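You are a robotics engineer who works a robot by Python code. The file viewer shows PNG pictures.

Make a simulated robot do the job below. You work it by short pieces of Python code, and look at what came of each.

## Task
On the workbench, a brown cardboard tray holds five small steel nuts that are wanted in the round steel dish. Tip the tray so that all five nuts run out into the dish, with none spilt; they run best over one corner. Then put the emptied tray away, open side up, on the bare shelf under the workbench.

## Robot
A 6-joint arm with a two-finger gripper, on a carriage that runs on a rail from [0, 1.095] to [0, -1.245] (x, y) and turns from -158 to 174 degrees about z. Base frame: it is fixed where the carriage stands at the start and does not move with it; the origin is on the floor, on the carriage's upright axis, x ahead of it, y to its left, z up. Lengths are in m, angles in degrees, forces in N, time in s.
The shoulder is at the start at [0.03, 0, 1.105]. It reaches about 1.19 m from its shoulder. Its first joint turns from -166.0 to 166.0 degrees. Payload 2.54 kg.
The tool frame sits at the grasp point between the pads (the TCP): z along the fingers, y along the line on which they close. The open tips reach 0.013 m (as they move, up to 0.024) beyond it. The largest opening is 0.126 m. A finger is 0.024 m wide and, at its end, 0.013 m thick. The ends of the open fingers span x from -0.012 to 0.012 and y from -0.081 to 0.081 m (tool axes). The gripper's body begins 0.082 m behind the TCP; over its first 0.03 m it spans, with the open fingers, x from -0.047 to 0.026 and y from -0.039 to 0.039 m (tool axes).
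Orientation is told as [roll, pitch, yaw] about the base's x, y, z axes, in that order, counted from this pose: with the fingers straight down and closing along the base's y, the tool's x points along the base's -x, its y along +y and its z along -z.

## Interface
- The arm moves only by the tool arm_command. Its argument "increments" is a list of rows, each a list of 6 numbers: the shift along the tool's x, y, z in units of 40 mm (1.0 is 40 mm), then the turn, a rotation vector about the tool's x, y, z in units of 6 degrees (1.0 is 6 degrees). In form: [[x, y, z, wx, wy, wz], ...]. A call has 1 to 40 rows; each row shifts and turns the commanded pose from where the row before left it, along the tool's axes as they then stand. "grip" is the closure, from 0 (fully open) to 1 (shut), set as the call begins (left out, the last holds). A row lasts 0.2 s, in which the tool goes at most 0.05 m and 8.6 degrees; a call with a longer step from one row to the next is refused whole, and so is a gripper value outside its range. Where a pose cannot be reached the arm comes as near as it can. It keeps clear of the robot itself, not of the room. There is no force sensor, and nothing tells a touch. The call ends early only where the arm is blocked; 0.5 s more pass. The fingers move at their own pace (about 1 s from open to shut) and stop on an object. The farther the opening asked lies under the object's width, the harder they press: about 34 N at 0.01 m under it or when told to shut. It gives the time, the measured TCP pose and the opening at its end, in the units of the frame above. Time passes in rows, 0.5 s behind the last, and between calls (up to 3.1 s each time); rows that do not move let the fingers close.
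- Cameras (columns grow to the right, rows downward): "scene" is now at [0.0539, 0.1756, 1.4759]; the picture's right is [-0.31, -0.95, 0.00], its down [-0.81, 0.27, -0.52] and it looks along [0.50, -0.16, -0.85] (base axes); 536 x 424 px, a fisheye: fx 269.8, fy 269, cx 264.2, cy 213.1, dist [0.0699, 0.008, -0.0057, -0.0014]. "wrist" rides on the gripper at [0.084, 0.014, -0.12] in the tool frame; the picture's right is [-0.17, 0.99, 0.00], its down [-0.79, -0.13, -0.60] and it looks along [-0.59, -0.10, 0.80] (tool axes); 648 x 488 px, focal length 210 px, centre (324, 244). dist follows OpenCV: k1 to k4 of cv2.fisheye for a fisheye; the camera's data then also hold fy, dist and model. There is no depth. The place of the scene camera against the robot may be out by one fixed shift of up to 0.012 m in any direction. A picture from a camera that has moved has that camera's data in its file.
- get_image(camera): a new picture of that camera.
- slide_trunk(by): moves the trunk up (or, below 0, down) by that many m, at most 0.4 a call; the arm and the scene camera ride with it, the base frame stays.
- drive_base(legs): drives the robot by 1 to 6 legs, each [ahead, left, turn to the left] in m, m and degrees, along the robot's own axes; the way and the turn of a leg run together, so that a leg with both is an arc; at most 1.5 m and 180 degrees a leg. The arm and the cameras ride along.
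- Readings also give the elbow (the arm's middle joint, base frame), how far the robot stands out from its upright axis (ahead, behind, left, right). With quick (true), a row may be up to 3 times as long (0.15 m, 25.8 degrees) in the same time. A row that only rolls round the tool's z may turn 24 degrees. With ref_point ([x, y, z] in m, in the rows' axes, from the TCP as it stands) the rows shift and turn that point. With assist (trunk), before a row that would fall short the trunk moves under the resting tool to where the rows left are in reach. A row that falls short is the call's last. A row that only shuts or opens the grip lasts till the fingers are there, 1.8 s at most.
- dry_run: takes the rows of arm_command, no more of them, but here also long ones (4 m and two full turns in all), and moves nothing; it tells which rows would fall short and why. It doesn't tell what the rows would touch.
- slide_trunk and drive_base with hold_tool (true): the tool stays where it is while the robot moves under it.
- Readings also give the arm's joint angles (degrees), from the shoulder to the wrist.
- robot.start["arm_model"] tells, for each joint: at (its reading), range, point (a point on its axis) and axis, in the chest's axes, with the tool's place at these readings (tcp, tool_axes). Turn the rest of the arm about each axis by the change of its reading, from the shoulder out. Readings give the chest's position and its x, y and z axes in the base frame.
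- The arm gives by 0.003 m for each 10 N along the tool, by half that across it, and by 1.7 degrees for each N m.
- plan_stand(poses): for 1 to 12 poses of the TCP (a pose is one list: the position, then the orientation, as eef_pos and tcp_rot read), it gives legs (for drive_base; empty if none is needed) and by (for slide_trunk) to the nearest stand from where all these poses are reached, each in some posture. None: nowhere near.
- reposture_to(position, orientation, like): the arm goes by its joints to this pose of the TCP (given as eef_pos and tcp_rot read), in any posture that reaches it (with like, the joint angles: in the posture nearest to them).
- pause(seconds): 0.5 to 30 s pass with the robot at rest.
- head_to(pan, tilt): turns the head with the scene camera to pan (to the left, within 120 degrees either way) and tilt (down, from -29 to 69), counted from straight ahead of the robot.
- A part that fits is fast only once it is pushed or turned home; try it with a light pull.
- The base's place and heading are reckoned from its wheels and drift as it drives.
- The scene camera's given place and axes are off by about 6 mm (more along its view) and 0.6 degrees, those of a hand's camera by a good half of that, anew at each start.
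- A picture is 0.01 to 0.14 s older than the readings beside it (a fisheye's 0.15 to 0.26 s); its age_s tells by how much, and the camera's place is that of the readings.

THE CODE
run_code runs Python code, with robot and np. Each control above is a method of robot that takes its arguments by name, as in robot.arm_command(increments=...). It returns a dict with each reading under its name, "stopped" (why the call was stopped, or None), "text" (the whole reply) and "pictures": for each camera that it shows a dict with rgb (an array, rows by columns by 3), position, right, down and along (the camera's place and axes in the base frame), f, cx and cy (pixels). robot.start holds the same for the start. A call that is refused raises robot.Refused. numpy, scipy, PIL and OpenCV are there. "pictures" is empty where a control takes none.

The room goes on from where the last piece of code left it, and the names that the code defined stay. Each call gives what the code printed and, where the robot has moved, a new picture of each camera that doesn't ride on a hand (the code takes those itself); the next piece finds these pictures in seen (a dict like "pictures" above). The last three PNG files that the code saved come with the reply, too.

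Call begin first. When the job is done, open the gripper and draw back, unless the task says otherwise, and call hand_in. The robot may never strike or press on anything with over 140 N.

Request:
begin()

```text
The code runs in /workdir/runs/start0.
t: 0.0
eef_pos: [0.5486, 0.0685, 1.2403]
tcp_rot: [-0.1, 0.1, 0.0]
width: 0.1248
joint angles: [-7.6, 2.2, 0.0, 100.5, 0.0, 90.0, 7.6]
elbow: [0.0454, 0.0004, 1.5522]
trunk travel left (down, up): [-0.325, 0.165]
robot x, y, heading: [0.0042, -0.0027, -0.2]
stands out: [0.595, 0.238, 1.325, 1.475]
chest position: [0.0004, 0.0004, 1.1054]
chest axes: [[1.0, 0.0, 0.0], [0.0, 1.0, 0.0], [0.0, 0.0, 1.0]]
head pan, tilt: [-18.3, 58.4]
at 0 s; pictures: scene
```

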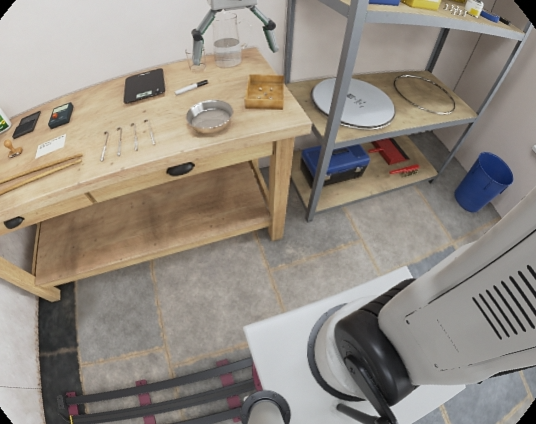

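```python
import numpy as np, cv2
from PIL import Image
s=robot.start
for k,v in s.items():
    if k!='pictures': print(k, v)
for k,v in s['pictures'].items():
    print(k,{a:b for a,b in v.items() if a!='rgb'})
r=robot.get_image(camera='wrist')
print(r.keys())
w=r['pictures']['wrist']
print({a:b for a,b in w.items() if a!='rgb'})
Image.fromarray(w['rgb']).resize((1296,976),Image.LANCZOS).save('w.png')
Image.fromarray(s['pictures']['scene']['rgb']).resize((1608,1272),Image.LANCZOS).save('s.png')
```

```text
stopped None
text t: 0.0
eef_pos: [0.5486, 0.0685, 1.2403]
tcp_rot: [-0.1, 0.1, 0.0]
width: 0.1248
joint angles: [-7.6, 2.2, 0.0, 100.5, 0.0, 90.0, 7.6]
elbow: [0.0454, 0.0004, 1.5522]
trunk travel left (down, up): [-0.325, 0.165]
robot x, y, heading: [0.0042, -0.0027, -0.2]
stands out: [0.595, 0.238, 1.325, 1.475]
chest position: [0.0004, 0.0004, 1.1054]
chest axes: [[1.0, 0.0, 0.0], [0.0, 1.0, 0.0], [0.0, 0.0, 1.0]]
head pan, tilt: [-18.3, 58.4]
t 0.0
eef_pos [0.5486, 0.0685, 1.2403]
tcp_rot [-0.1, 0.1, 0.0]
width 0.1248
joint angles [-7.6, 2.2, 0.0, 100.5, 0.0, 90.0, 7.6]
elbow [0.0454, 0.0004, 1.5522]
trunk travel left (down, up) [-0.325, 0.165]
robot x, y, heading [0.0042, -0.0027, -0.2]
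stands out [0.595, 0.238, 1.325, 1.475]
chest position [0.0004, 0.0004, 1.1054]
chest axes [[1.0, 0.0, 0.0], [0.0, 1.0, 0.0], [0.0, 0.0, 1.0]]
head pan, tilt [-18.3, 58.4]
arm_model {'at': [-7.62, 2.16, 0.0, 100.46, -0.01, 90.0, 7.62], 'range': [[-164.0, 164.0], [-52.0, 84.0], [0.0, 0.0], [28.0, 167.0], [-164.0, 164.0], [-115.0, 115.0], [-172.0, 172.0]], 'point': [[0.03, 0.0, -0.178], [0.03, 0.0, 0.0], [0.035, 0.0007, 0.1341], [0.0467, 0.0022, 0.4469], [0.4491, 0.0561, 0.3719], [0.5482, 0.0693, 0.3719], [0.5482, 0.0693, 0.3069]], 'axis': [[0.0, 0.0, -1.0], [0.0, 0.0, 0.0], [0.0, 0.0, 0.0], [0.0, 0.0, 0.0], [0.9912, 0.1326, 0.0], [-0.1326, 0.9912, -0.0001], [0.0, -0.0001, -1.0]], 'slides': [False, False, False, False, False, False, False], 'tcp': [0.5482, 0.0693, 0.1362], 'tool_axes': [[-1.0, 0.0001, 0.0], [0.0001, 1.0, -0.0001], [0.0, -0.0001, -1.0]]}
scene {'position': array([0.0539, 0.1756, 1.4759]), 'right': array([-0.3134, -0.9496,  0.    ]), 'down': array([-0.8086,  0.2668, -0.5244]), 'along': array([ 0.498 , -0.1643, -0.8515]), 'f': 269.8, 'cx': 264.2, 'cy': 213.1, 'fy': 269.0, 'dist': array([ 0.0699,  0.008 , -0.0057, -0.0014]), 'model': 'fisheye', 'age_s': 0.206}
wrist {'position': array([0.4643, 0.0846, 1.3602]), 'right': array([0.1644, 0.9864, 0.0018]), 'down': array([ 0.7906, -0.1329,  0.5978]), 'along': array([ 0.5899, -0.0968, -0.8017]), 'f': 210.5, 'cx': 324.0, 'cy': 244.0, 'age_s': 0.037}
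dict_keys(['stopped', 'text', 'taken', 'pictures'])
{'position': array([0.4643, 0.0846, 1.3602]), 'right': array([0.1644, 0.9864, 0.0018]), 'down': array([ 0.7906, -0.1329,  0.5978]), 'along': array([ 0.5899, -0.0968, -0.8017]), 'f': 210.5, 'cx': 324.0, 'cy': 244.0, 'age_s': 0.037}
at 0 s; pictures: w.png, s.png
```

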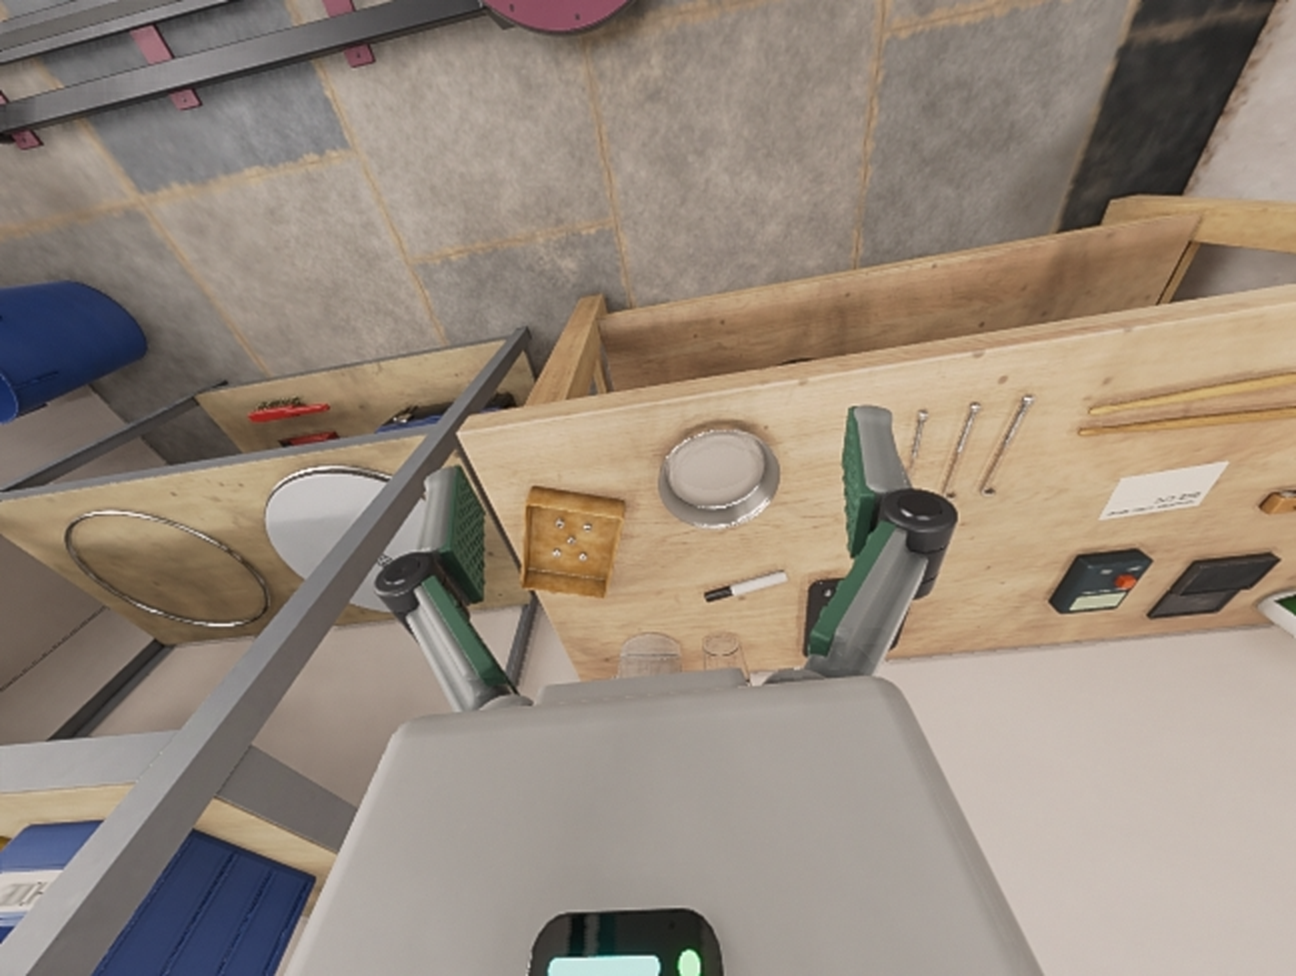

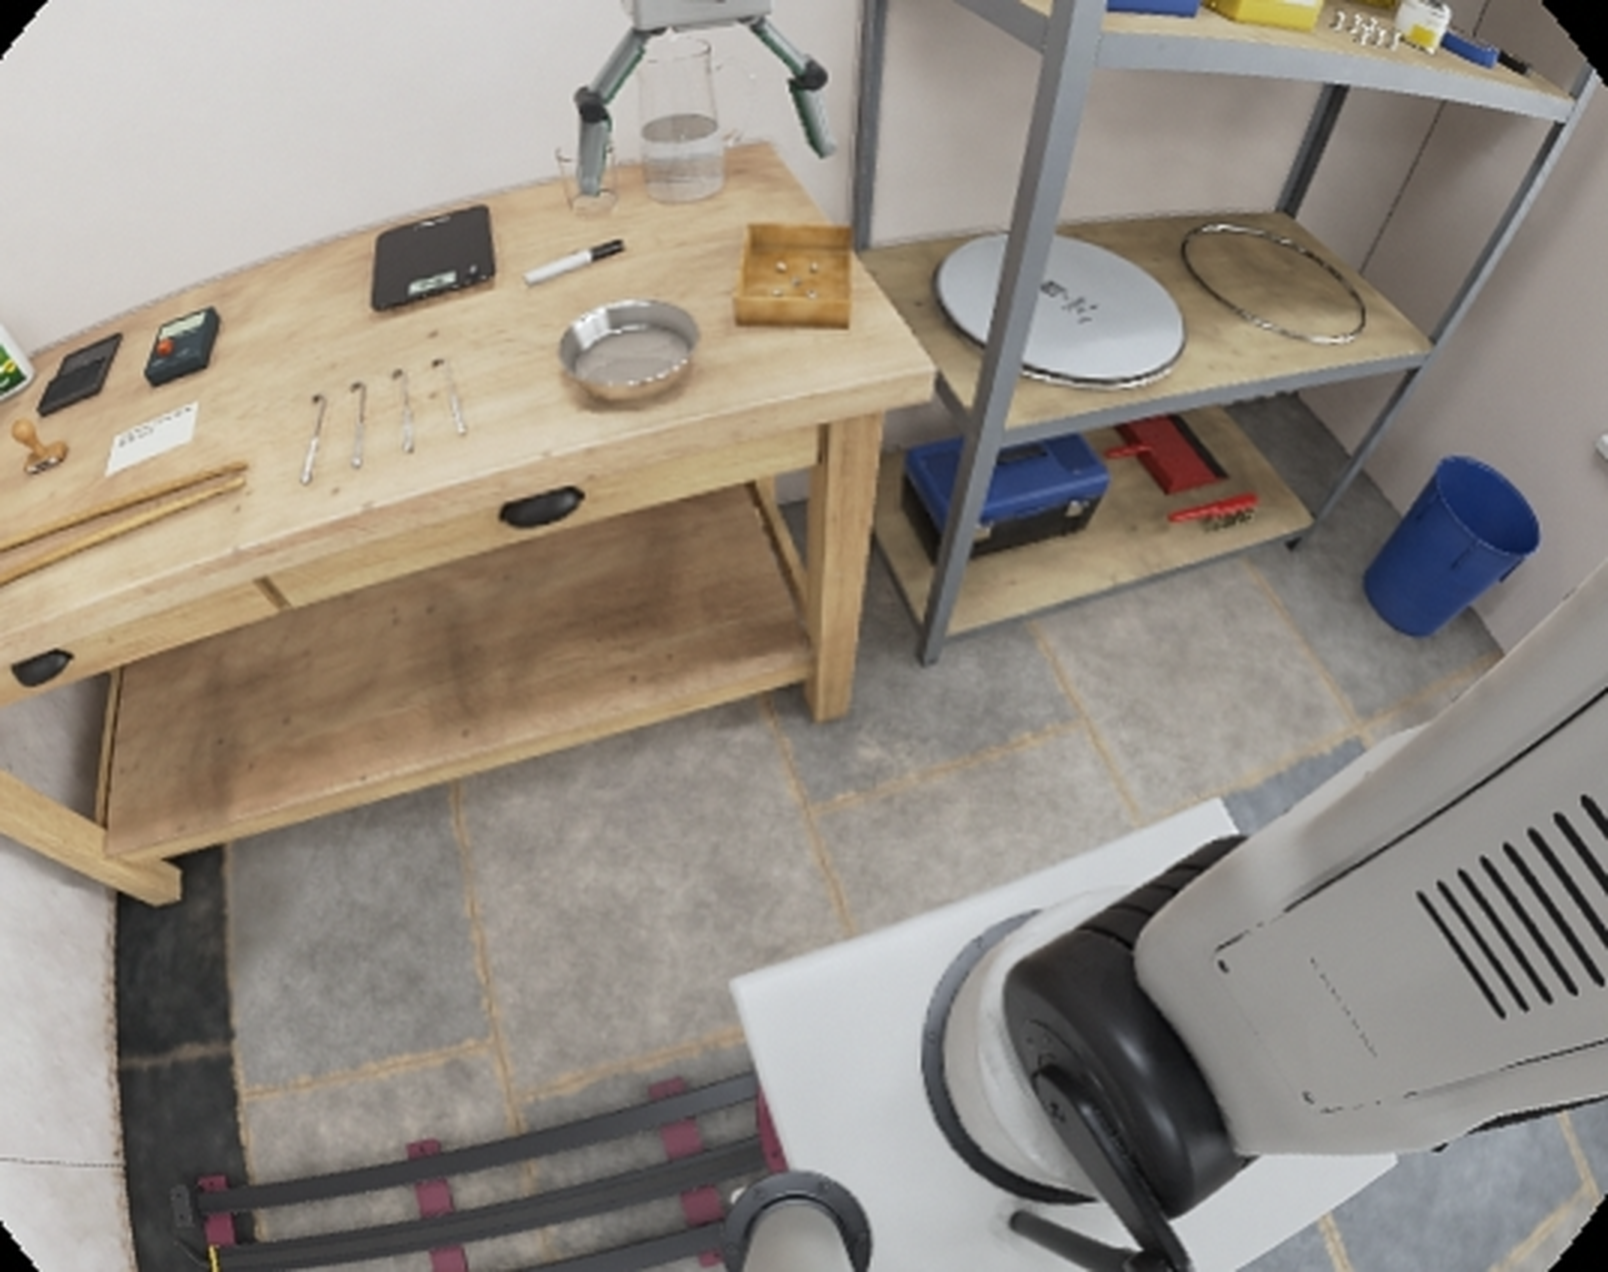

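```python
from scipy.spatial.transform import Rotation as Rot
from scipy.optimize import least_squares
np.set_printoptions(precision=4,suppress=True,linewidth=150)
def ray(c,u,v):
    if c.get('model')=='fisheye':
        K=np.array([[c['f'],0,c['cx']],[0,c['fy'],c['cy']],[0,0,1.]])
        x=(u-c['cx'])/c['f']; y=(v-c['cy'])/c['fy']
        td=np.hypot(x,y); th=td; k=c['dist']
        for i in range(20):
            f=th*(1+k[0]*th**2+k[1]*th**4+k[2]*th**6+k[3]*th**8)-td
            df=1+3*k[0]*th**2+5*k[1]*th**4+7*k[2]*th**6+9*k[3]*th**8
            th-=f/df
        d=np.array([np.sin(th)*x/max(td,1e-9),np.sin(th)*y/max(td,1e-9),np.cos(th)])
    else:
        d=np.array([(u-c['cx'])/c['f'],(v-c['cy'])/c['f'],1.])
    d=d[0]*c['right']+d[1]*c['down']+d[2]*c['along']
    return np.array(c['position']),d/np.linalg.norm(d)
def proj(c,P):
    p=np.array(P)-c['position']; x,y,z=p@c['right'],p@c['down'],p@c['along']
    if c.get('model')=='fisheye':
        r=np.hypot(x,y); th=np.arctan2(r,z); k=c['dist']
        td=th*(1+k[0]*th**2+k[1]*th**4+k[2]*th**6+k[3]*th**8)
        return np.array([c['cx']+c['f']*td*x/r,c['cy']+c['fy']*td*y/r])
    return np.array([c['cx']+c['f']*x/z,c['cy']+c['f']*y/z])
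def onz(c,u,v,z):
    o,d=ray(c,u,v); return o+d*(z-o[2])/d[2]
def tri(*obs):
    A=np.zeros((3,3));b=np.zeros(3)
    rs=[ray(*o) for o in obs]
    for o,d in rs:
        M=np.eye(3)-np.outer(d,d);A+=M;b+=M@o
    P=np.linalg.solve(A,b)
    return P,[round(float(np.linalg.norm(np.cross(P-o,d))),4) for o,d in rs]
def crop(c,u0,v0,u1,v1,sc,name,pts=None,grid=10):
    im=c['rgb'][v0:v1,u0:u1]
    im=cv2.resize(im,None,fx=sc,fy=sc,interpolation=cv2.INTER_CUBIC)
    im=np.ascontiguousarray(im)
    if grid:
        for u in range((u0//grid+1)*grid,u1,grid):
            x=int((u-u0+.5)*sc); cv2.line(im,(x,0),(x,8),(255,0,0),1)
            if u%(2*grid)==0: cv2.putText(im,str(u),(x-12,20),0,0.4,(255,0,0),1)
        for v in range((v0//grid+1)*grid,v1,grid):
            y=int((v-v0+.5)*sc); cv2.line(im,(0,y),(8,y),(255,0,0),1)
            if v%(2*grid)==0: cv2.putText(im,str(v),(10,y+4),0,0.4,(255,0,0),1)
    if pts is not None:
        for P in pts:
            q=proj(c,P) if len(P)==3 else P
            cv2.circle(im,(int((q[0]-u0+.5)*sc),int((q[1]-v0+.5)*sc)),2,(0,0,255),-1)
    Image.fromarray(im).save(name)
S0=s['pictures']['scene'];W0=w
def S(u,v,k=3): return (u+.5)/k-.5,(v+.5)/k-.5
for nm,a,b in [('bench corner',(935,370),(459,431)),('nut mid',(798,281),(570,540)),('dish ctr rim',(629,345),(719,478)),('tray far left top',(749,226),(605,597)),('tray far right top',(852,228),(522,587)),('tray near left top',(735,297),(626,502)),('tray near right top',(851,301),(531,488)),('marker tip',(622,245),(706,597)),('leg foot',(815,722),(603,296))]:
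    print(nm,tri((S0,*S(*a)),(W0,*S(*b,2))))
crop(S0,170,50,330,150,7,'a.png'); crop(W0,220,190,420,340,6,'b.png')
```

```text
bench corner (array([ 0.6789, -0.1933,  0.896 ]), [0.003, 0.003])
nut mid (array([ 0.8636, -0.0967,  0.9165]), [0.0005, 0.0005])
dish ctr rim (array([0.7702, 0.1221, 0.9431]), [0.001, 0.001])
tray far left top (array([ 0.9578, -0.0638,  0.9485]), [0.0003, 0.0003])
tray far right top (array([ 0.9259, -0.1876,  0.9398]), [0.0024, 0.0024])
tray near left top (array([0.7517, 0.0102, 0.9889]), [0.0015, 0.0015])
tray near right top (array([ 0.727 , -0.1028,  0.9727]), [0.0072, 0.0072])
marker tip (array([1.0235, 0.0886, 0.9177]), [0.0017, 0.0017])
leg foot (array([ 0.7408, -0.1003, -0.0495]), [0.0021, 0.0021])
at 0 s; pictures: a.png, b.png
```

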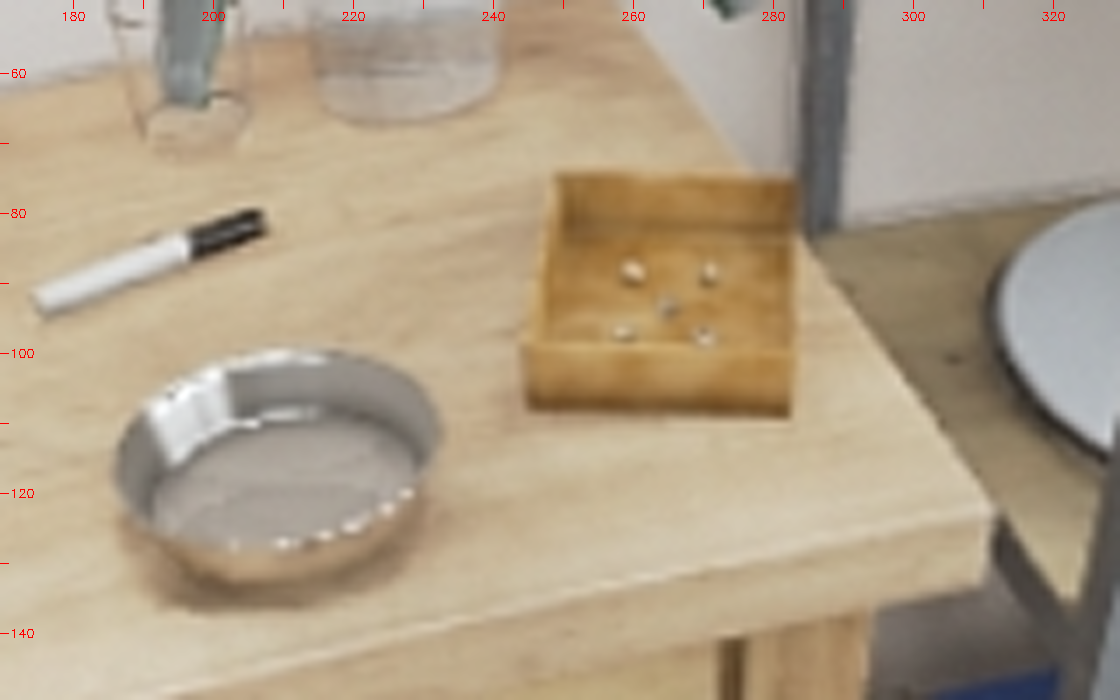

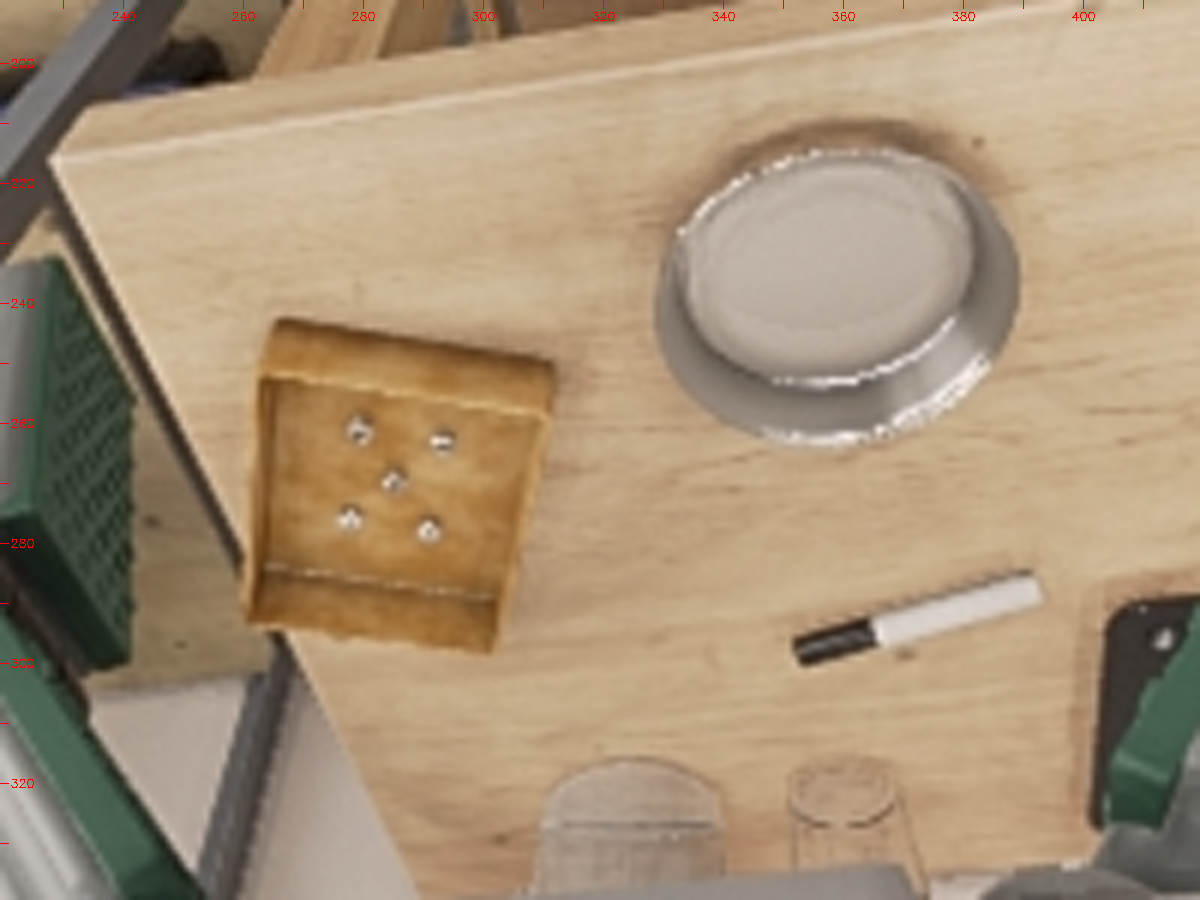

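```python
R0=np.diag([-1.,1,-1])
def rpy2R(r): return Rot.from_euler('xyz',r,degrees=True).as_matrix()@R0
def R2rpy(R): return Rot.from_matrix(R@R0.T).as_euler('xyz',degrees=True)
last=dict(robot.start); LOG=[]
def upd(r):
    global last
    if 'eef_pos' in r:
        last=r; LOG.append({k:v for k,v in r.items() if k not in('pictures','text')})
    return r
upd(robot.start)
def cur(): return np.array(last['eef_pos'],float),rpy2R(last['tcp_rot'])
def rows_from(poses,p=None,R=None):
    if p is None: p,R=cur()
    rows=[]
    for p1,R1 in poses:
        rows.append(list(R.T@(p1-p)/0.04)+list(np.degrees(Rot.from_matrix(R.T@R1).as_rotvec())/6))
        p,R=p1,R1
    return [[float(x) for x in r] for r in rows]
def interp(p0,Ra,p1,Rb,dp=0.025,da=5,ease=True):
    rv=Rot.from_matrix(Ra.T@Rb).as_rotvec()
    n=max(1,int(np.ceil(max(np.linalg.norm(p1-p0)/dp,np.degrees(np.linalg.norm(rv))/da))))
    if ease and n>=2:
        w=np.array([0.33,0.67]+[1]*(n-2+1)+[0.67,0.33]); ts=np.cumsum(w)/w.sum()
    else: ts=np.arange(1,n+1)/n
    return [(p0+(p1-p0)*t,Ra@Rot.from_rotvec(rv*t).as_matrix()) for t in ts]
def show(r=None):
    r=r or last
    print('t',r['t'],'pos',r['eef_pos'],'rot',r['tcp_rot'],'w',r['width'],'q',r['joint angles'],'elbow',r['elbow'],'stopped',r['stopped'])
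def run(poses,grip=None,**kw):
    rows=rows_from(poses)
    for i in range(0,len(rows),40):
        a=dict(increments=rows[i:i+40],**kw)
        if grip is not None: a['grip']=grip
        r=upd(robot.arm_command(**a))
        if r['stopped']: print(r['text']); break
    show(r); return r
def goto(p,R=None,dp=0.025,da=5,grip=None,**kw):
    p0,Ra=cur()
    if R is None: R=Ra
    R=np.array(R,float)
    if R.shape==(3,): R=rpy2R(R)
    return run(interp(p0,Ra,np.array(p,float),R,dp,da),grip,**kw)
def pic(cam='wrist',name=None,sc=2):
    c=robot.get_image(camera=cam)['pictures'][cam]
    if name: Image.fromarray(c['rgb']).resize((c['rgb'].shape[1]*sc,c['rgb'].shape[0]*sc),Image.LANCZOS).save(name)
    return c
r=goto([0.74,0.0,1.10],[0,0,0]); print(r['text'])
W1=pic('wrist','w1.png')
r=goto([0.84,-0.08,1.06],[0,15,0])
W2=pic('wrist','w2.png')
```

```text
t 3.1 pos [0.7394, -0.0008, 1.1007] rot [-0.1, 0.2, 0.0] w 0.1244 q [0.0, 30.5, 0.0, 111.9, 0.0, 90.1, 0.0] elbow [0.2557, -0.0, 1.4906] stopped None
t: 3.1
eef_pos: [0.7394, -0.0008, 1.1007]
tcp_rot: [-0.1, 0.2, 0.0]
width: 0.1244
joint angles: [0.0, 30.5, 0.0, 111.9, 0.0, 90.1, 0.0]
elbow: [0.2557, -0.0, 1.4906]
joints allow a turn about the tool's z of: [170.0, -170.0]
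trunk travel left (down, up): [-0.325, 0.165]
robot x, y, heading: [0.0042, -0.0027, -0.2]
stands out: [0.787, 0.238, 1.325, 1.475]
chest position: [0.0005, 0.0004, 1.1054]
chest axes: [[1.0, 0.0, -0.0001], [0.0, 1.0, 0.0], [0.0001, 0.0, 1.0]]
head pan, tilt: [-18.3, 58.4]
t 5.4 pos [0.8403, -0.0763, 1.0601] rot [0.2, 14.9, 0.0] w 0.1249 q [5.1, 55.2, 0.0, 99.9, -1.1, 104.8, -5.3] elbow [0.3948, -0.0332, 1.358] stopped None
at 5 s; pictures: scene, w1.png, w2.png
```

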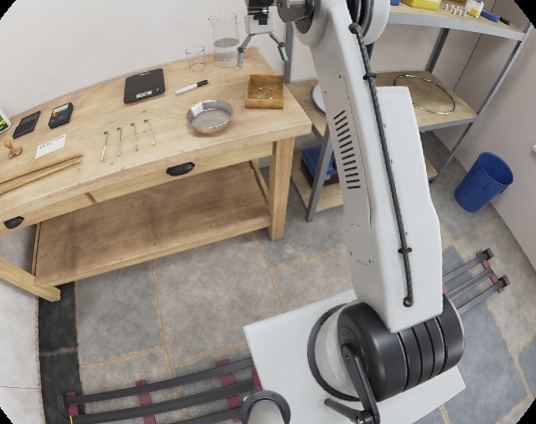

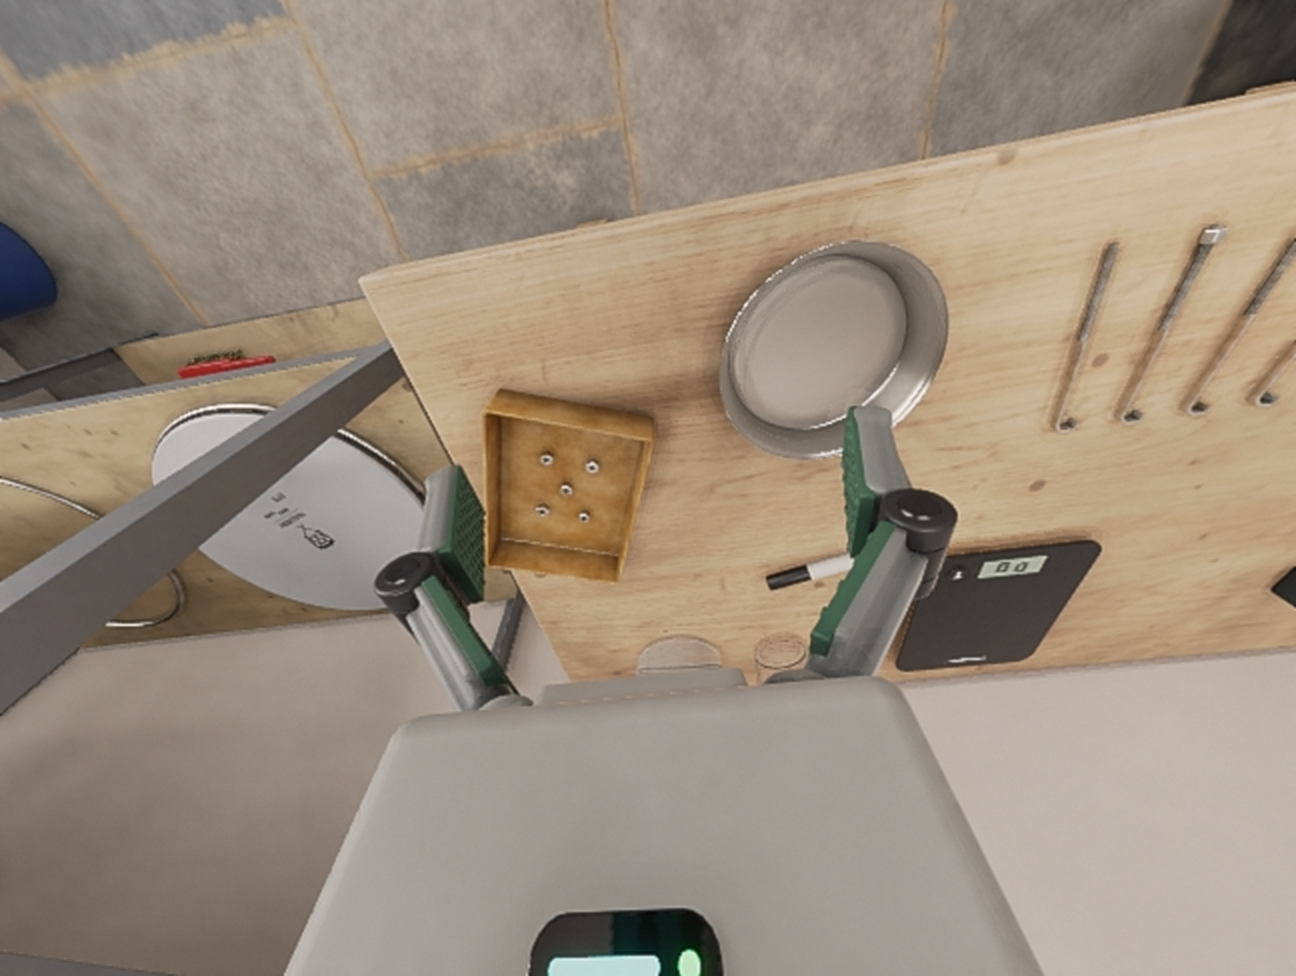

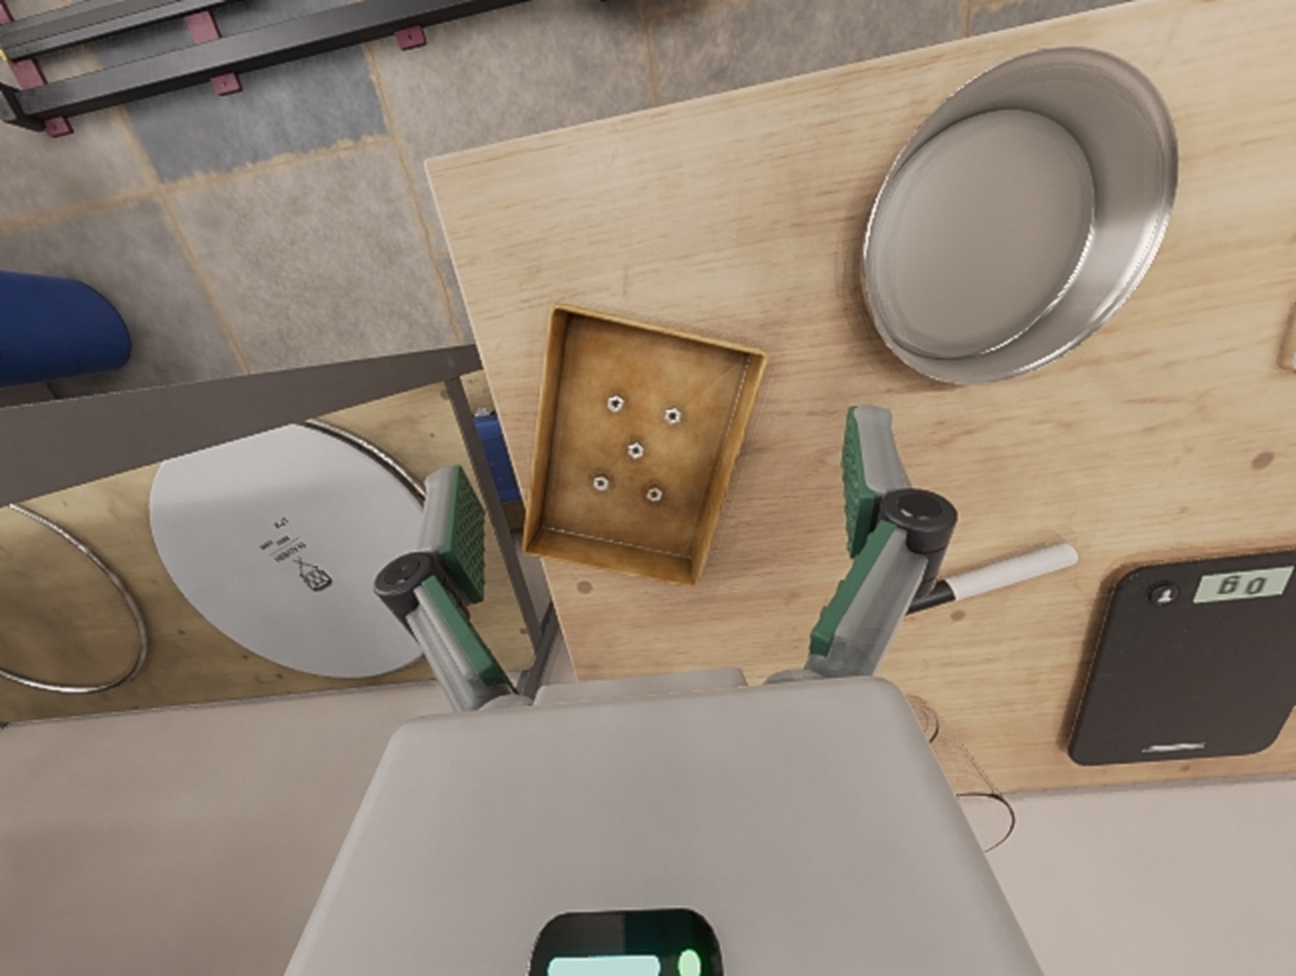

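```python
r=goto([0.80,0.10,1.06],[0,15,0])
W3=pic('wrist','w3.png')
crop(W2,250,140,400,305,7,'a.png'); crop(W1,230,185,340,300,9,'b.png')
```

```text
t 8.1 pos [0.8014, 0.0989, 1.0607] rot [0.0, 14.8, -0.2] w 0.1249 q [-6.8, 49.2, 0.0, 105.3, 1.8, 104.7, 7.0] elbow [0.3664, 0.0412, 1.3946] stopped None
at 8 s; pictures: scene, w3.png, a.png, b.png
```

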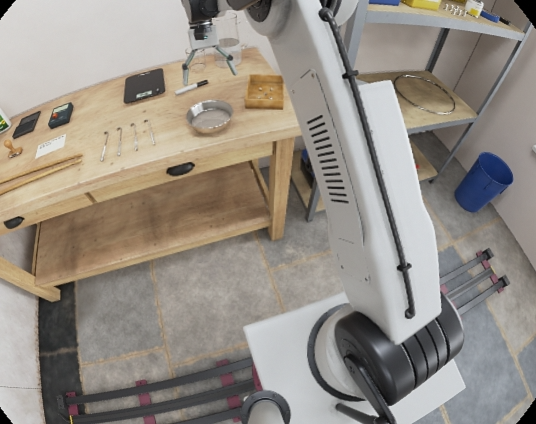

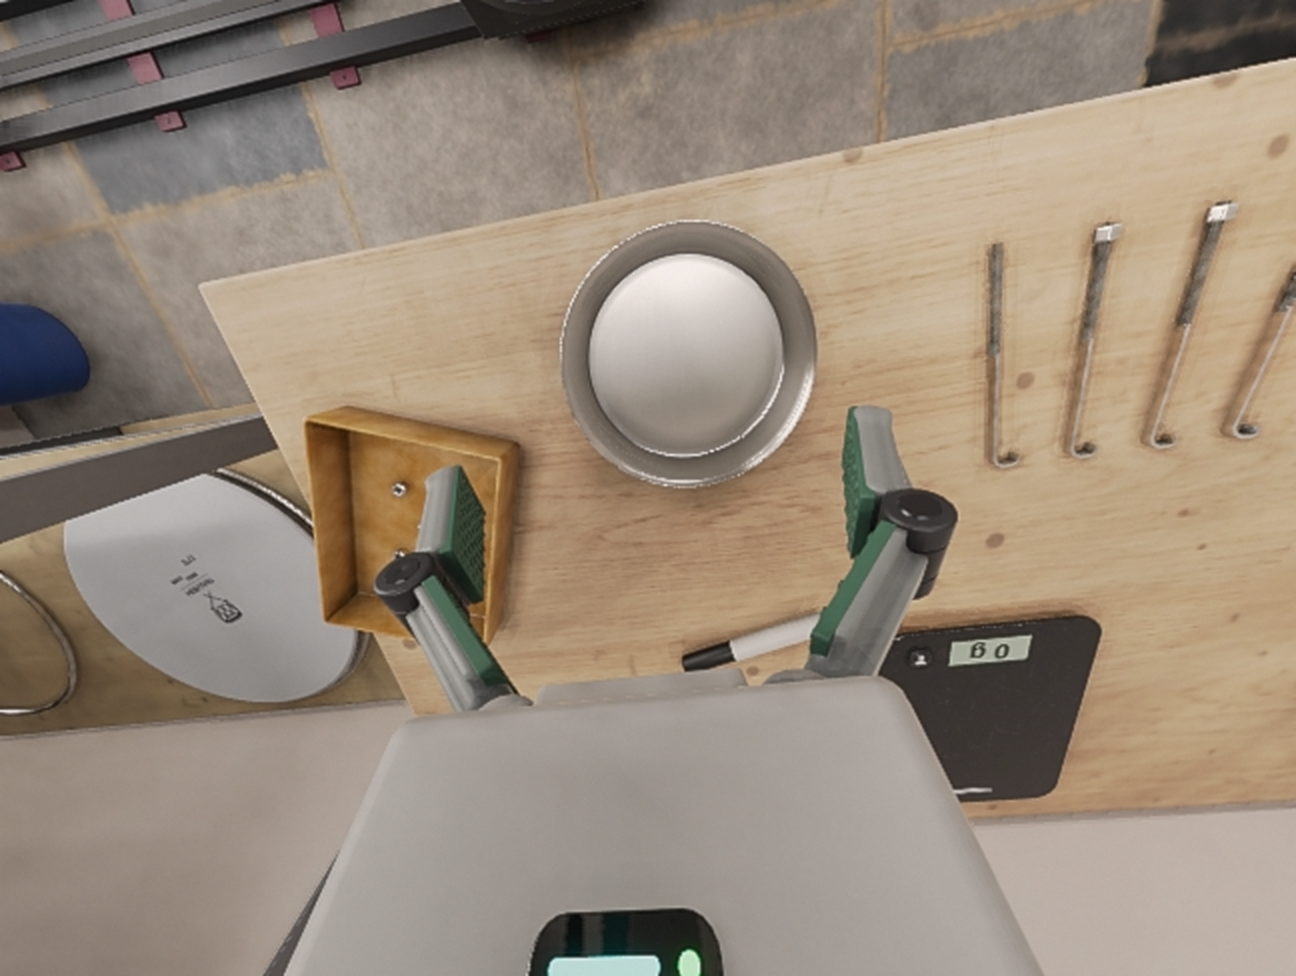

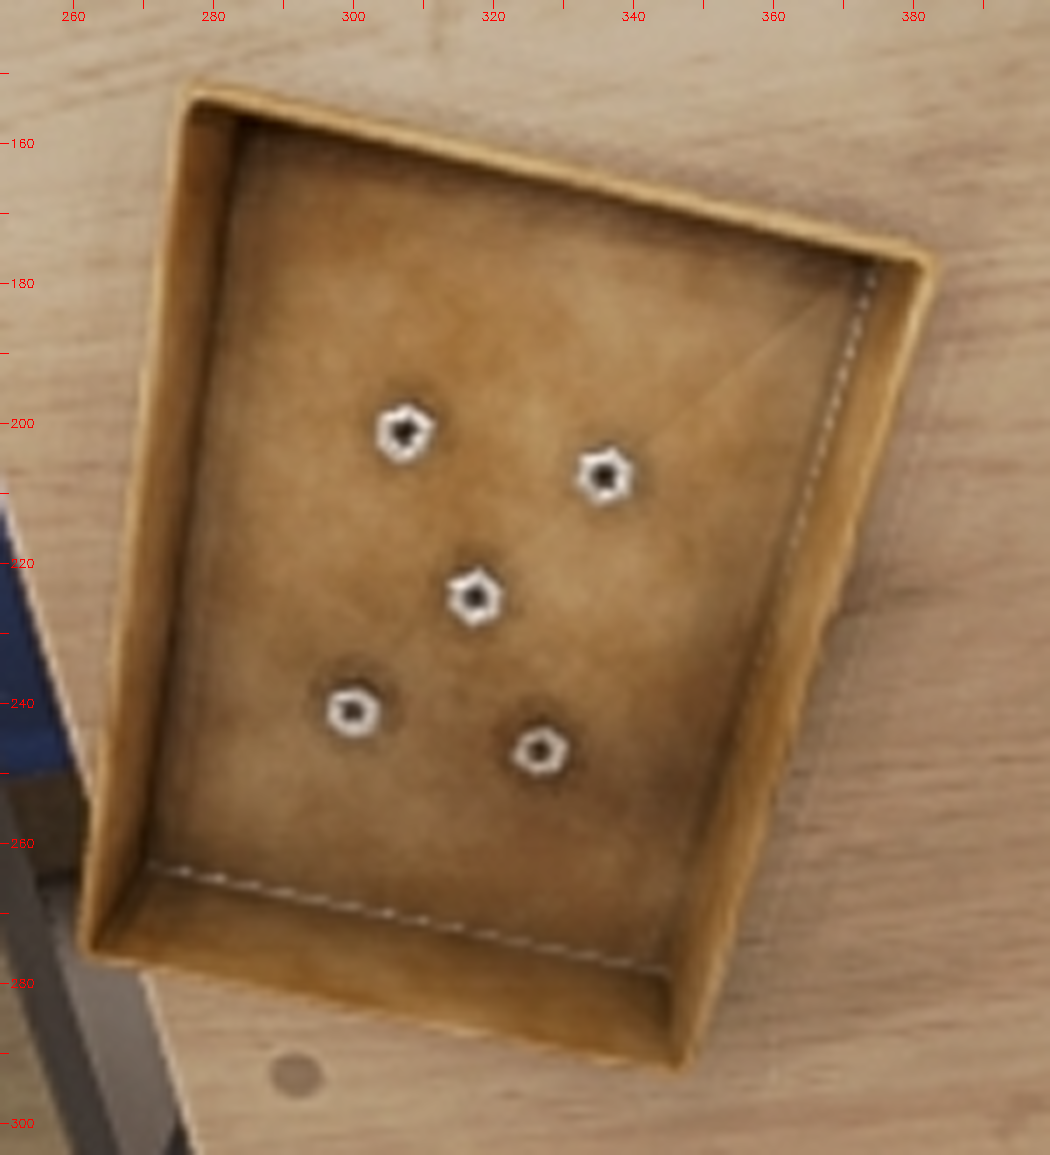

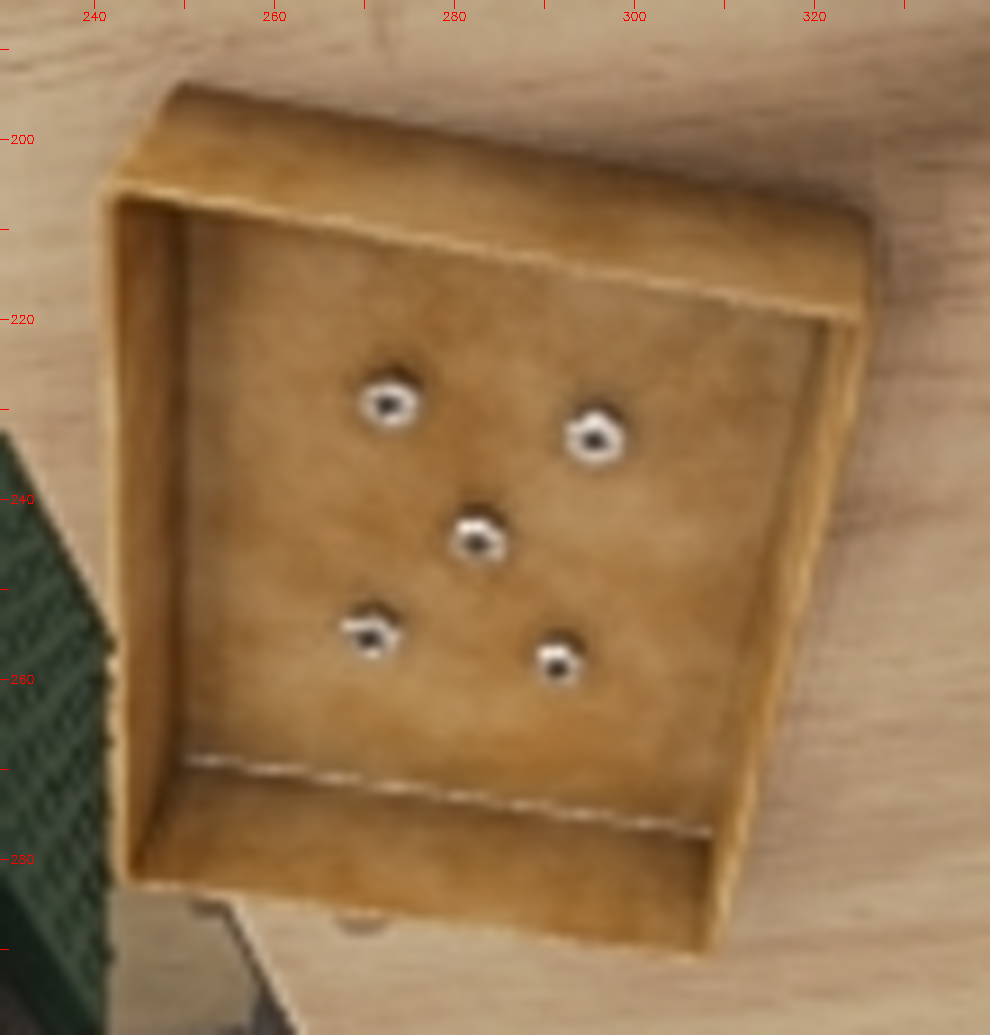

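```python
def C(u,v,u0,v0,sc): return ((u+.5)/sc-.5+u0,(v+.5)/sc-.5+v0)
c2=lambda u,v:C(u,v,250,140,7); c1=lambda u,v:C(u,v,230,185,9); c0=lambda u,v:C(u,v,220,190,6); h=lambda u,v:S(u,v,2)
# corners: (su,sv,top) su=+1 far, sv=+1 left
obs=[(W2,(-1,-1,1),c2(184,84)),(W2,(-1,1,1),c2(940,254)),(W2,(1,1,1),c2(690,1073)),(W2,(1,-1,1),c2(78,956)),
(W1,(-1,-1,1),c1(100,182)),(W1,(-1,1,1),c1(866,314)),(W1,(1,1,1),c1(716,958)),(W1,(1,-1,1),c1(118,884)),(W1,(-1,-1,0),c1(176,83)),(W1,(-1,1,0),c1(872,212)),
(W0,(-1,-1,1),c0(256,372)),(W0,(-1,1,1),c0(552,414)),(W0,(1,1,1),c0(496,654)),(W0,(1,-1,1),c0(243,622)),(W0,(-1,-1,0),c0(277,317)),(W0,(-1,1,0),c0(555,361)),
(W3,(-1,-1,1),h(303,418)),(W3,(1,-1,1),h(324,623)),(W3,(-1,-1,0),h(347,405)),(W3,(-1,1,0),h(521,442))]
def boxpt(x,k):
    cx,cy,z0,a,L,Wd,H=x
    u=np.array([np.cos(a),np.sin(a),0]);v=np.array([-np.sin(a),np.cos(a),0])
    return np.array([cx,cy,z0+H*k[2]])+u*k[0]*L/2+v*k[1]*Wd/2
f=least_squares(lambda x:np.concatenate([proj(c,boxpt(x,k))-q for c,k,q in obs]),[.86,-.1,.9,-.25,.16,.12,.04])
TR=f.x; print(TR,np.degrees(TR[3]),np.abs(f.fun).max(),f.fun.std())
print('nut',tri((W2,*c2(475,597)),(W1,*c1(477,541)),(W0,*c0(394,482))))
print('nut',tri((W2,*c2(404,432)),(W1,*c1(388,404)),(W0,*c0(359,430)),(W3,*h(399,489))))
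print('bench corner',tri((W2,*h(424,160)),(W1,*h(360,279)),(W3,*h(199,285)),(W0,*c0(49,160))))
print('knot',tri((W1,*h(1037,486)),(W2,*h(1262,461)),(W3,*h(995,541))))
# dish
rim=[(W3,[(690,219),(817,350),(690,488),(560,355),(598,258),(780,258),(783,447),(596,448)]),(W2,[(1075,46),(1178,160),(965,384),(862,258),(1120,302),(940,105)]),(W1,[(862,240),(948,320),(806,458),(720,370)])]
bot=[(W3,[(688,254),(784,352),(688,455),(590,355)]),(W2,[(1012,109),(1095,200),(960,358)]),(W1,[(906,320),(800,428)])]
def res(x,ob): return np.array([np.linalg.norm(onz(c,*h(*q),x[2])[:2]-x[:2])-x[3] for c,qs in ob for q in qs])
for ob in (rim,bot):
    f=least_squares(res,[.77,.12,.93,.07],args=(ob,)); print(f.x,np.abs(f.fun).max())
    if ob is rim: DR=f.x
    else: DB=f.x
circ=lambda D:[np.array([D[0]+D[3]*np.cos(a),D[1]+D[3]*np.sin(a),D[2]]) for a in np.linspace(0,2*np.pi,40)]
tp=[boxpt(TR,(a,b,c)) for a in(-1,1) for b in(-1,1) for c in (0,1)]
crop(W2,230,10,620,310,3,'a.png',pts=circ(DR)+circ(DB)+tp); crop(S0,170,50,330,150,7,'b.png',pts=circ(DR)+circ(DB)+tp)
```

```text
[ 0.8727 -0.0964  0.899  -0.3679  0.1672  0.1279  0.0401] -21.077805607842034 1.360463547254767 0.475542915283493
nut (array([ 0.8728, -0.0975,  0.9082]), [0.0007, 0.0006, 0.0011])
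nut (array([ 0.8378, -0.1054,  0.9082]), [0.0005, 0.0007, 0.0012, 0.0009])
bench corner (array([ 0.6802, -0.1927,  0.8975]), [0.0007, 0.0014, 0.0014, 0.0011])
knot (array([0.95  , 0.341 , 0.8985]), [0.0003, 0.0003, 0.0005])
[0.7799 0.1206 0.9396 0.0752] 0.0027967326178288815
[0.7798 0.1209 0.9116 0.0627] 0.0005743133198380657
at 8 s; pictures: a.png, b.png
```

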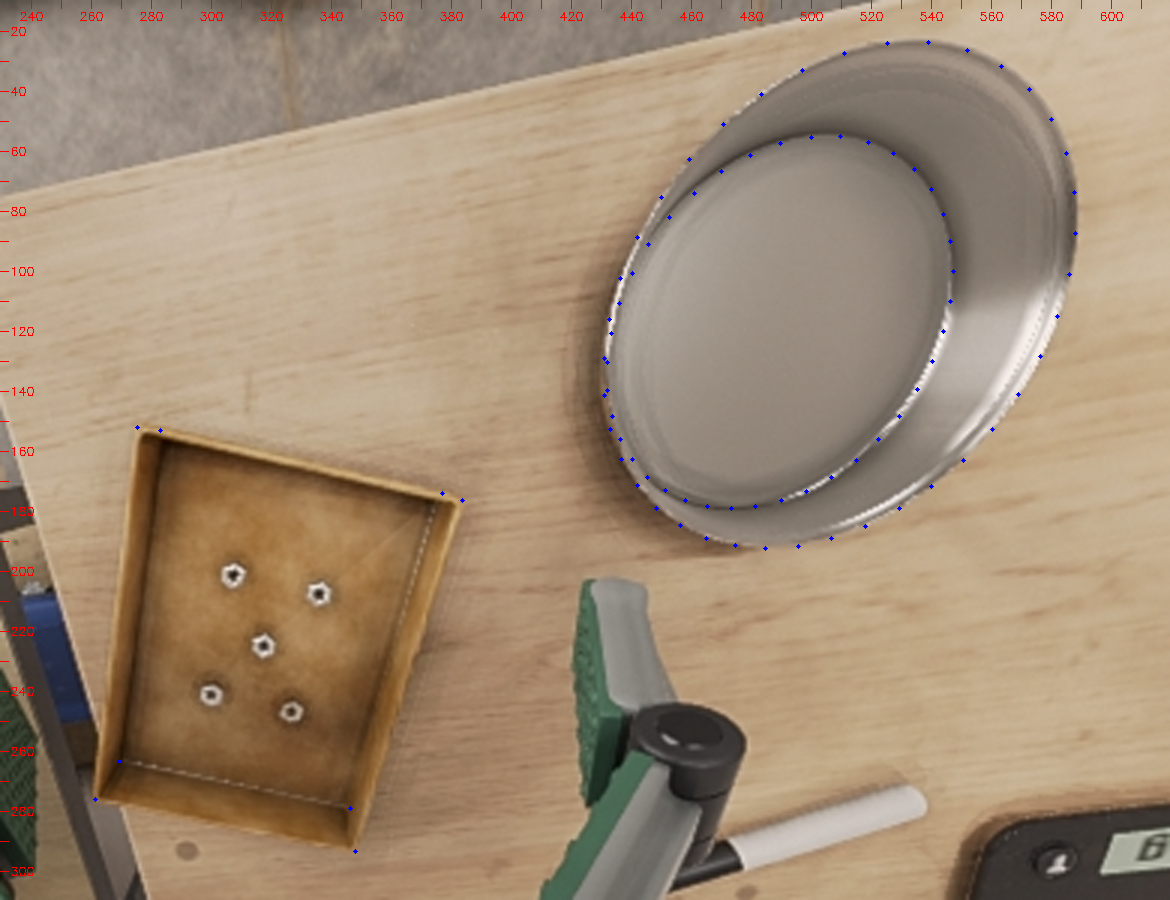

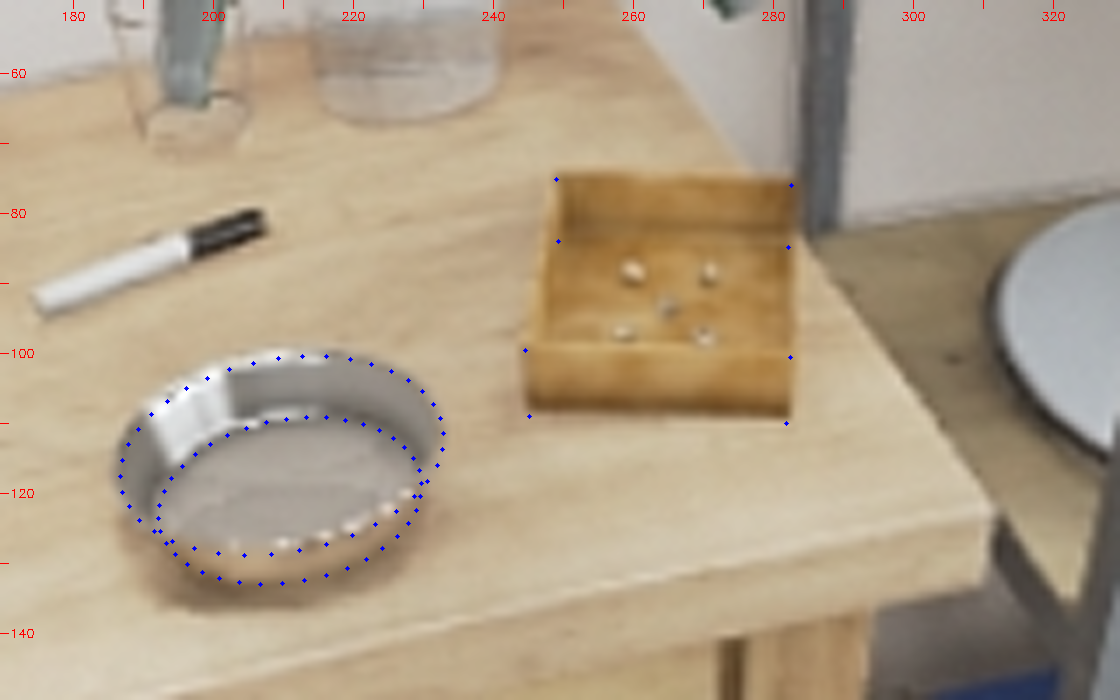

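```python
Rx=lambda a:Rot.from_euler('x',a,degrees=True).as_matrix();Ry=lambda a:Rot.from_euler('y',a,degrees=True).as_matrix();Rz=lambda a:Rot.from_euler('z',a,degrees=True).as_matrix()
RB=np.array([[0,0,-1],[0,1,0],[1,0,0.]]).T
sd=lambda a:np.sin(np.radians(a));cd=lambda a:np.cos(np.radians(a))
PAR=np.array([0.447,0.41,0.103,0.0,0.2357])
def fk(q,ch,hd=0,P=None):
    P=PAR if P is None else P
    q1,q2,_,q3,q4,q5,q6=q
    A=Rz(hd-q1); sh=np.array(ch)+Rz(hd)@[0.03,0,0]
    el=sh+A@[P[0]*sd(q2),0,P[0]*cd(q2)]
    ft=el+A@[P[1]*sd(q3),0,P[1]*cd(q3)]
    wr=ft+A@[P[2],0,P[3]]
    R=A@Rx(q4)@Ry(q5)@Rx(q6)@RB
    return wr+R[:,2]*P[4],R,(sh,el,ft,wr)
f=least_squares(lambda P:np.concatenate([np.r_[fk(l['joint angles'],l['chest position'],0,[*P,0.2357])[0]-l['eef_pos'],fk(l['joint angles'],l['chest position'],0,[*P,0.2357])[2][1]-l['elbow']] for l in LOG]),PAR[:4])
print(f.x,np.abs(f.fun).max()); PAR[:4]=f.x
for l in LOG: print(R2rpy(fk(l['joint angles'],l['chest position'])[1]),l['tcp_rot'])
def ik(p,R,ch,prev=None,hd=0):
    sh=np.array(ch)+Rz(hd)@[0.03,0,0]; w=p-R[:,2]*PAR[4]-sh
    az=np.degrees(np.arctan2(w[1],w[0])); r=np.hypot(w[0],w[1])-PAR[2]; z=w[2]-PAR[3]
    D=np.hypot(r,z); a,b=PAR[:2]
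    if D>a+b: return np.full(7,np.nan)
    g=np.degrees(np.arctan2(r,z))
    q2=g-np.degrees(np.arccos((a*a+D*D-b*b)/(2*a*D))); q3=g+np.degrees(np.arccos((b*b+D*D-a*a)/(2*b*D)))
    M=Rz(az).T@R@RB.T
    e=Rot.from_matrix(M).as_euler('XYX',degrees=True)
    if prev is not None:
        alts=[e,np.array([e[0]+180,-e[1],e[2]+180])]
        alts=[x+360*np.round((np.array(prev[4:])-x)/360) for x in alts]
        e=min(alts,key=lambda x:np.abs(x-prev[4:]).sum())
    return np.array([hd-az,q2,0,q3,*e])
# steel post and shelf
print('post foot',onz(S0,*S(928,662),0),onz(W0,*h(524,330),0))
print('shelf FR',tri((S0,*S(809,647)),(W0,*h(606,318))))
print('shelf FL',tri((S0,*S(107,853)),(W0,*h(1200,214))))
print('leg foot',onz(S0,*S(815,722),0),onz(S0,*S(849,716),0))
def grasp_R(head,phi,top=True):
    t=Rz(head)@[sd(phi),0,-cd(phi)]; y=Rz(head)@[0,-1. if top else 1.,0]
    return np.column_stack([np.cross(y,t),y,t])
hd=np.degrees(TR[3]); L_,W_,H_=TR[4:]
RT=Rz(hd); PT=np.array([TR[0],TR[1],TR[2]])
PHI=50
RG=grasp_R(hd,PHI); PG=PT+RT@[-0.005,-W_/2+0.0015,0.033]
for cy in (0,0.2,0.3,0.35,0.4):
    print(cy,ik(PG,RG,[0,cy,1.105]))
```

```text
[ 0.446   0.4074  0.1057 -0.0012] 0.002264293784669466
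[ 0.  0. -0.] [-0.1, 0.1, 0.0]
[0.  0.1 0. ] [-0.1, 0.2, 0.0]
[ 0.2653 14.8376  0.0917] [0.2, 14.9, 0.0]
[ 0.0158 14.8074  0.0343] [0.0, 14.8, -0.2]
post foot [ 0.7762 -0.363   0.    ] [ 0.7869 -0.3636  0.    ]
shelf FR (array([ 0.719 , -0.0652,  0.3048]), [0.0058, 0.0058])
shelf FL (array([0.7491, 1.3396, 0.2042]), [0.0063, 0.0063])
leg foot [ 0.7188 -0.0893  0.    ] [ 0.7098 -0.1593  0.    ]
0 [   7.7405   45.0901    0.      145.3559  -15.3719   41.808  -159.7546]
0.2 [ 23.9877  49.4292   0.     139.6251   3.4621  40.088  175.4786]
0.3 [ 30.9424  53.4845   0.     134.5257  11.5396  40.9992 164.8622]
0.35 [ 34.0884  56.0679   0.     131.3691  15.0188  41.7223 160.228 ]
0.4 [ 37.0169  59.0977   0.     127.7373  18.122   42.558  156.044 ]
at 8 s; pictures: none, as the robot has not moved
```

```python
goto([0.58,0.0,1.18],[0,0,0],dp=0.035)
r=upd(robot.drive_base(legs=[[0,0.35,0]])); print(r['text'])
r=upd(robot.head_to(pan=-22,tilt=42))
```

```text
t 10.8 pos [0.5787, -0.0001, 1.1787] rot [-0.1, 0.1, 0.0] w 0.1249 q [0.0, 7.7, 0.0, 108.9, -0.1, 90.1, 0.1] elbow [0.0898, -0.0017, 1.5457] stopped None
t: 13.2
eef_pos: [0.5797, 0.3496, 1.1789]
tcp_rot: [-0.2, 0.1, 0.2]
width: 0.1249
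joint angles: [-0.1, 7.7, 0.0, 108.9, -0.2, 90.2, 0.1]
elbow: [0.0884, 0.3463, 1.5493]
trunk travel left (down, up): [-0.325, 0.165]
robot x, y, heading: [-0.0013, 0.3458, 0.1]
stands out: [0.627, 0.238, 0.977, 1.823]
chest position: [0.0002, 0.348, 1.1055]
chest axes: [[1.0, 0.0028, 0.0], [-0.0028, 1.0, 0.0], [0.0, 0.0, 1.0]]
head pan, tilt: [-18.3, 58.4]
at 14 s; pictures: scene
```

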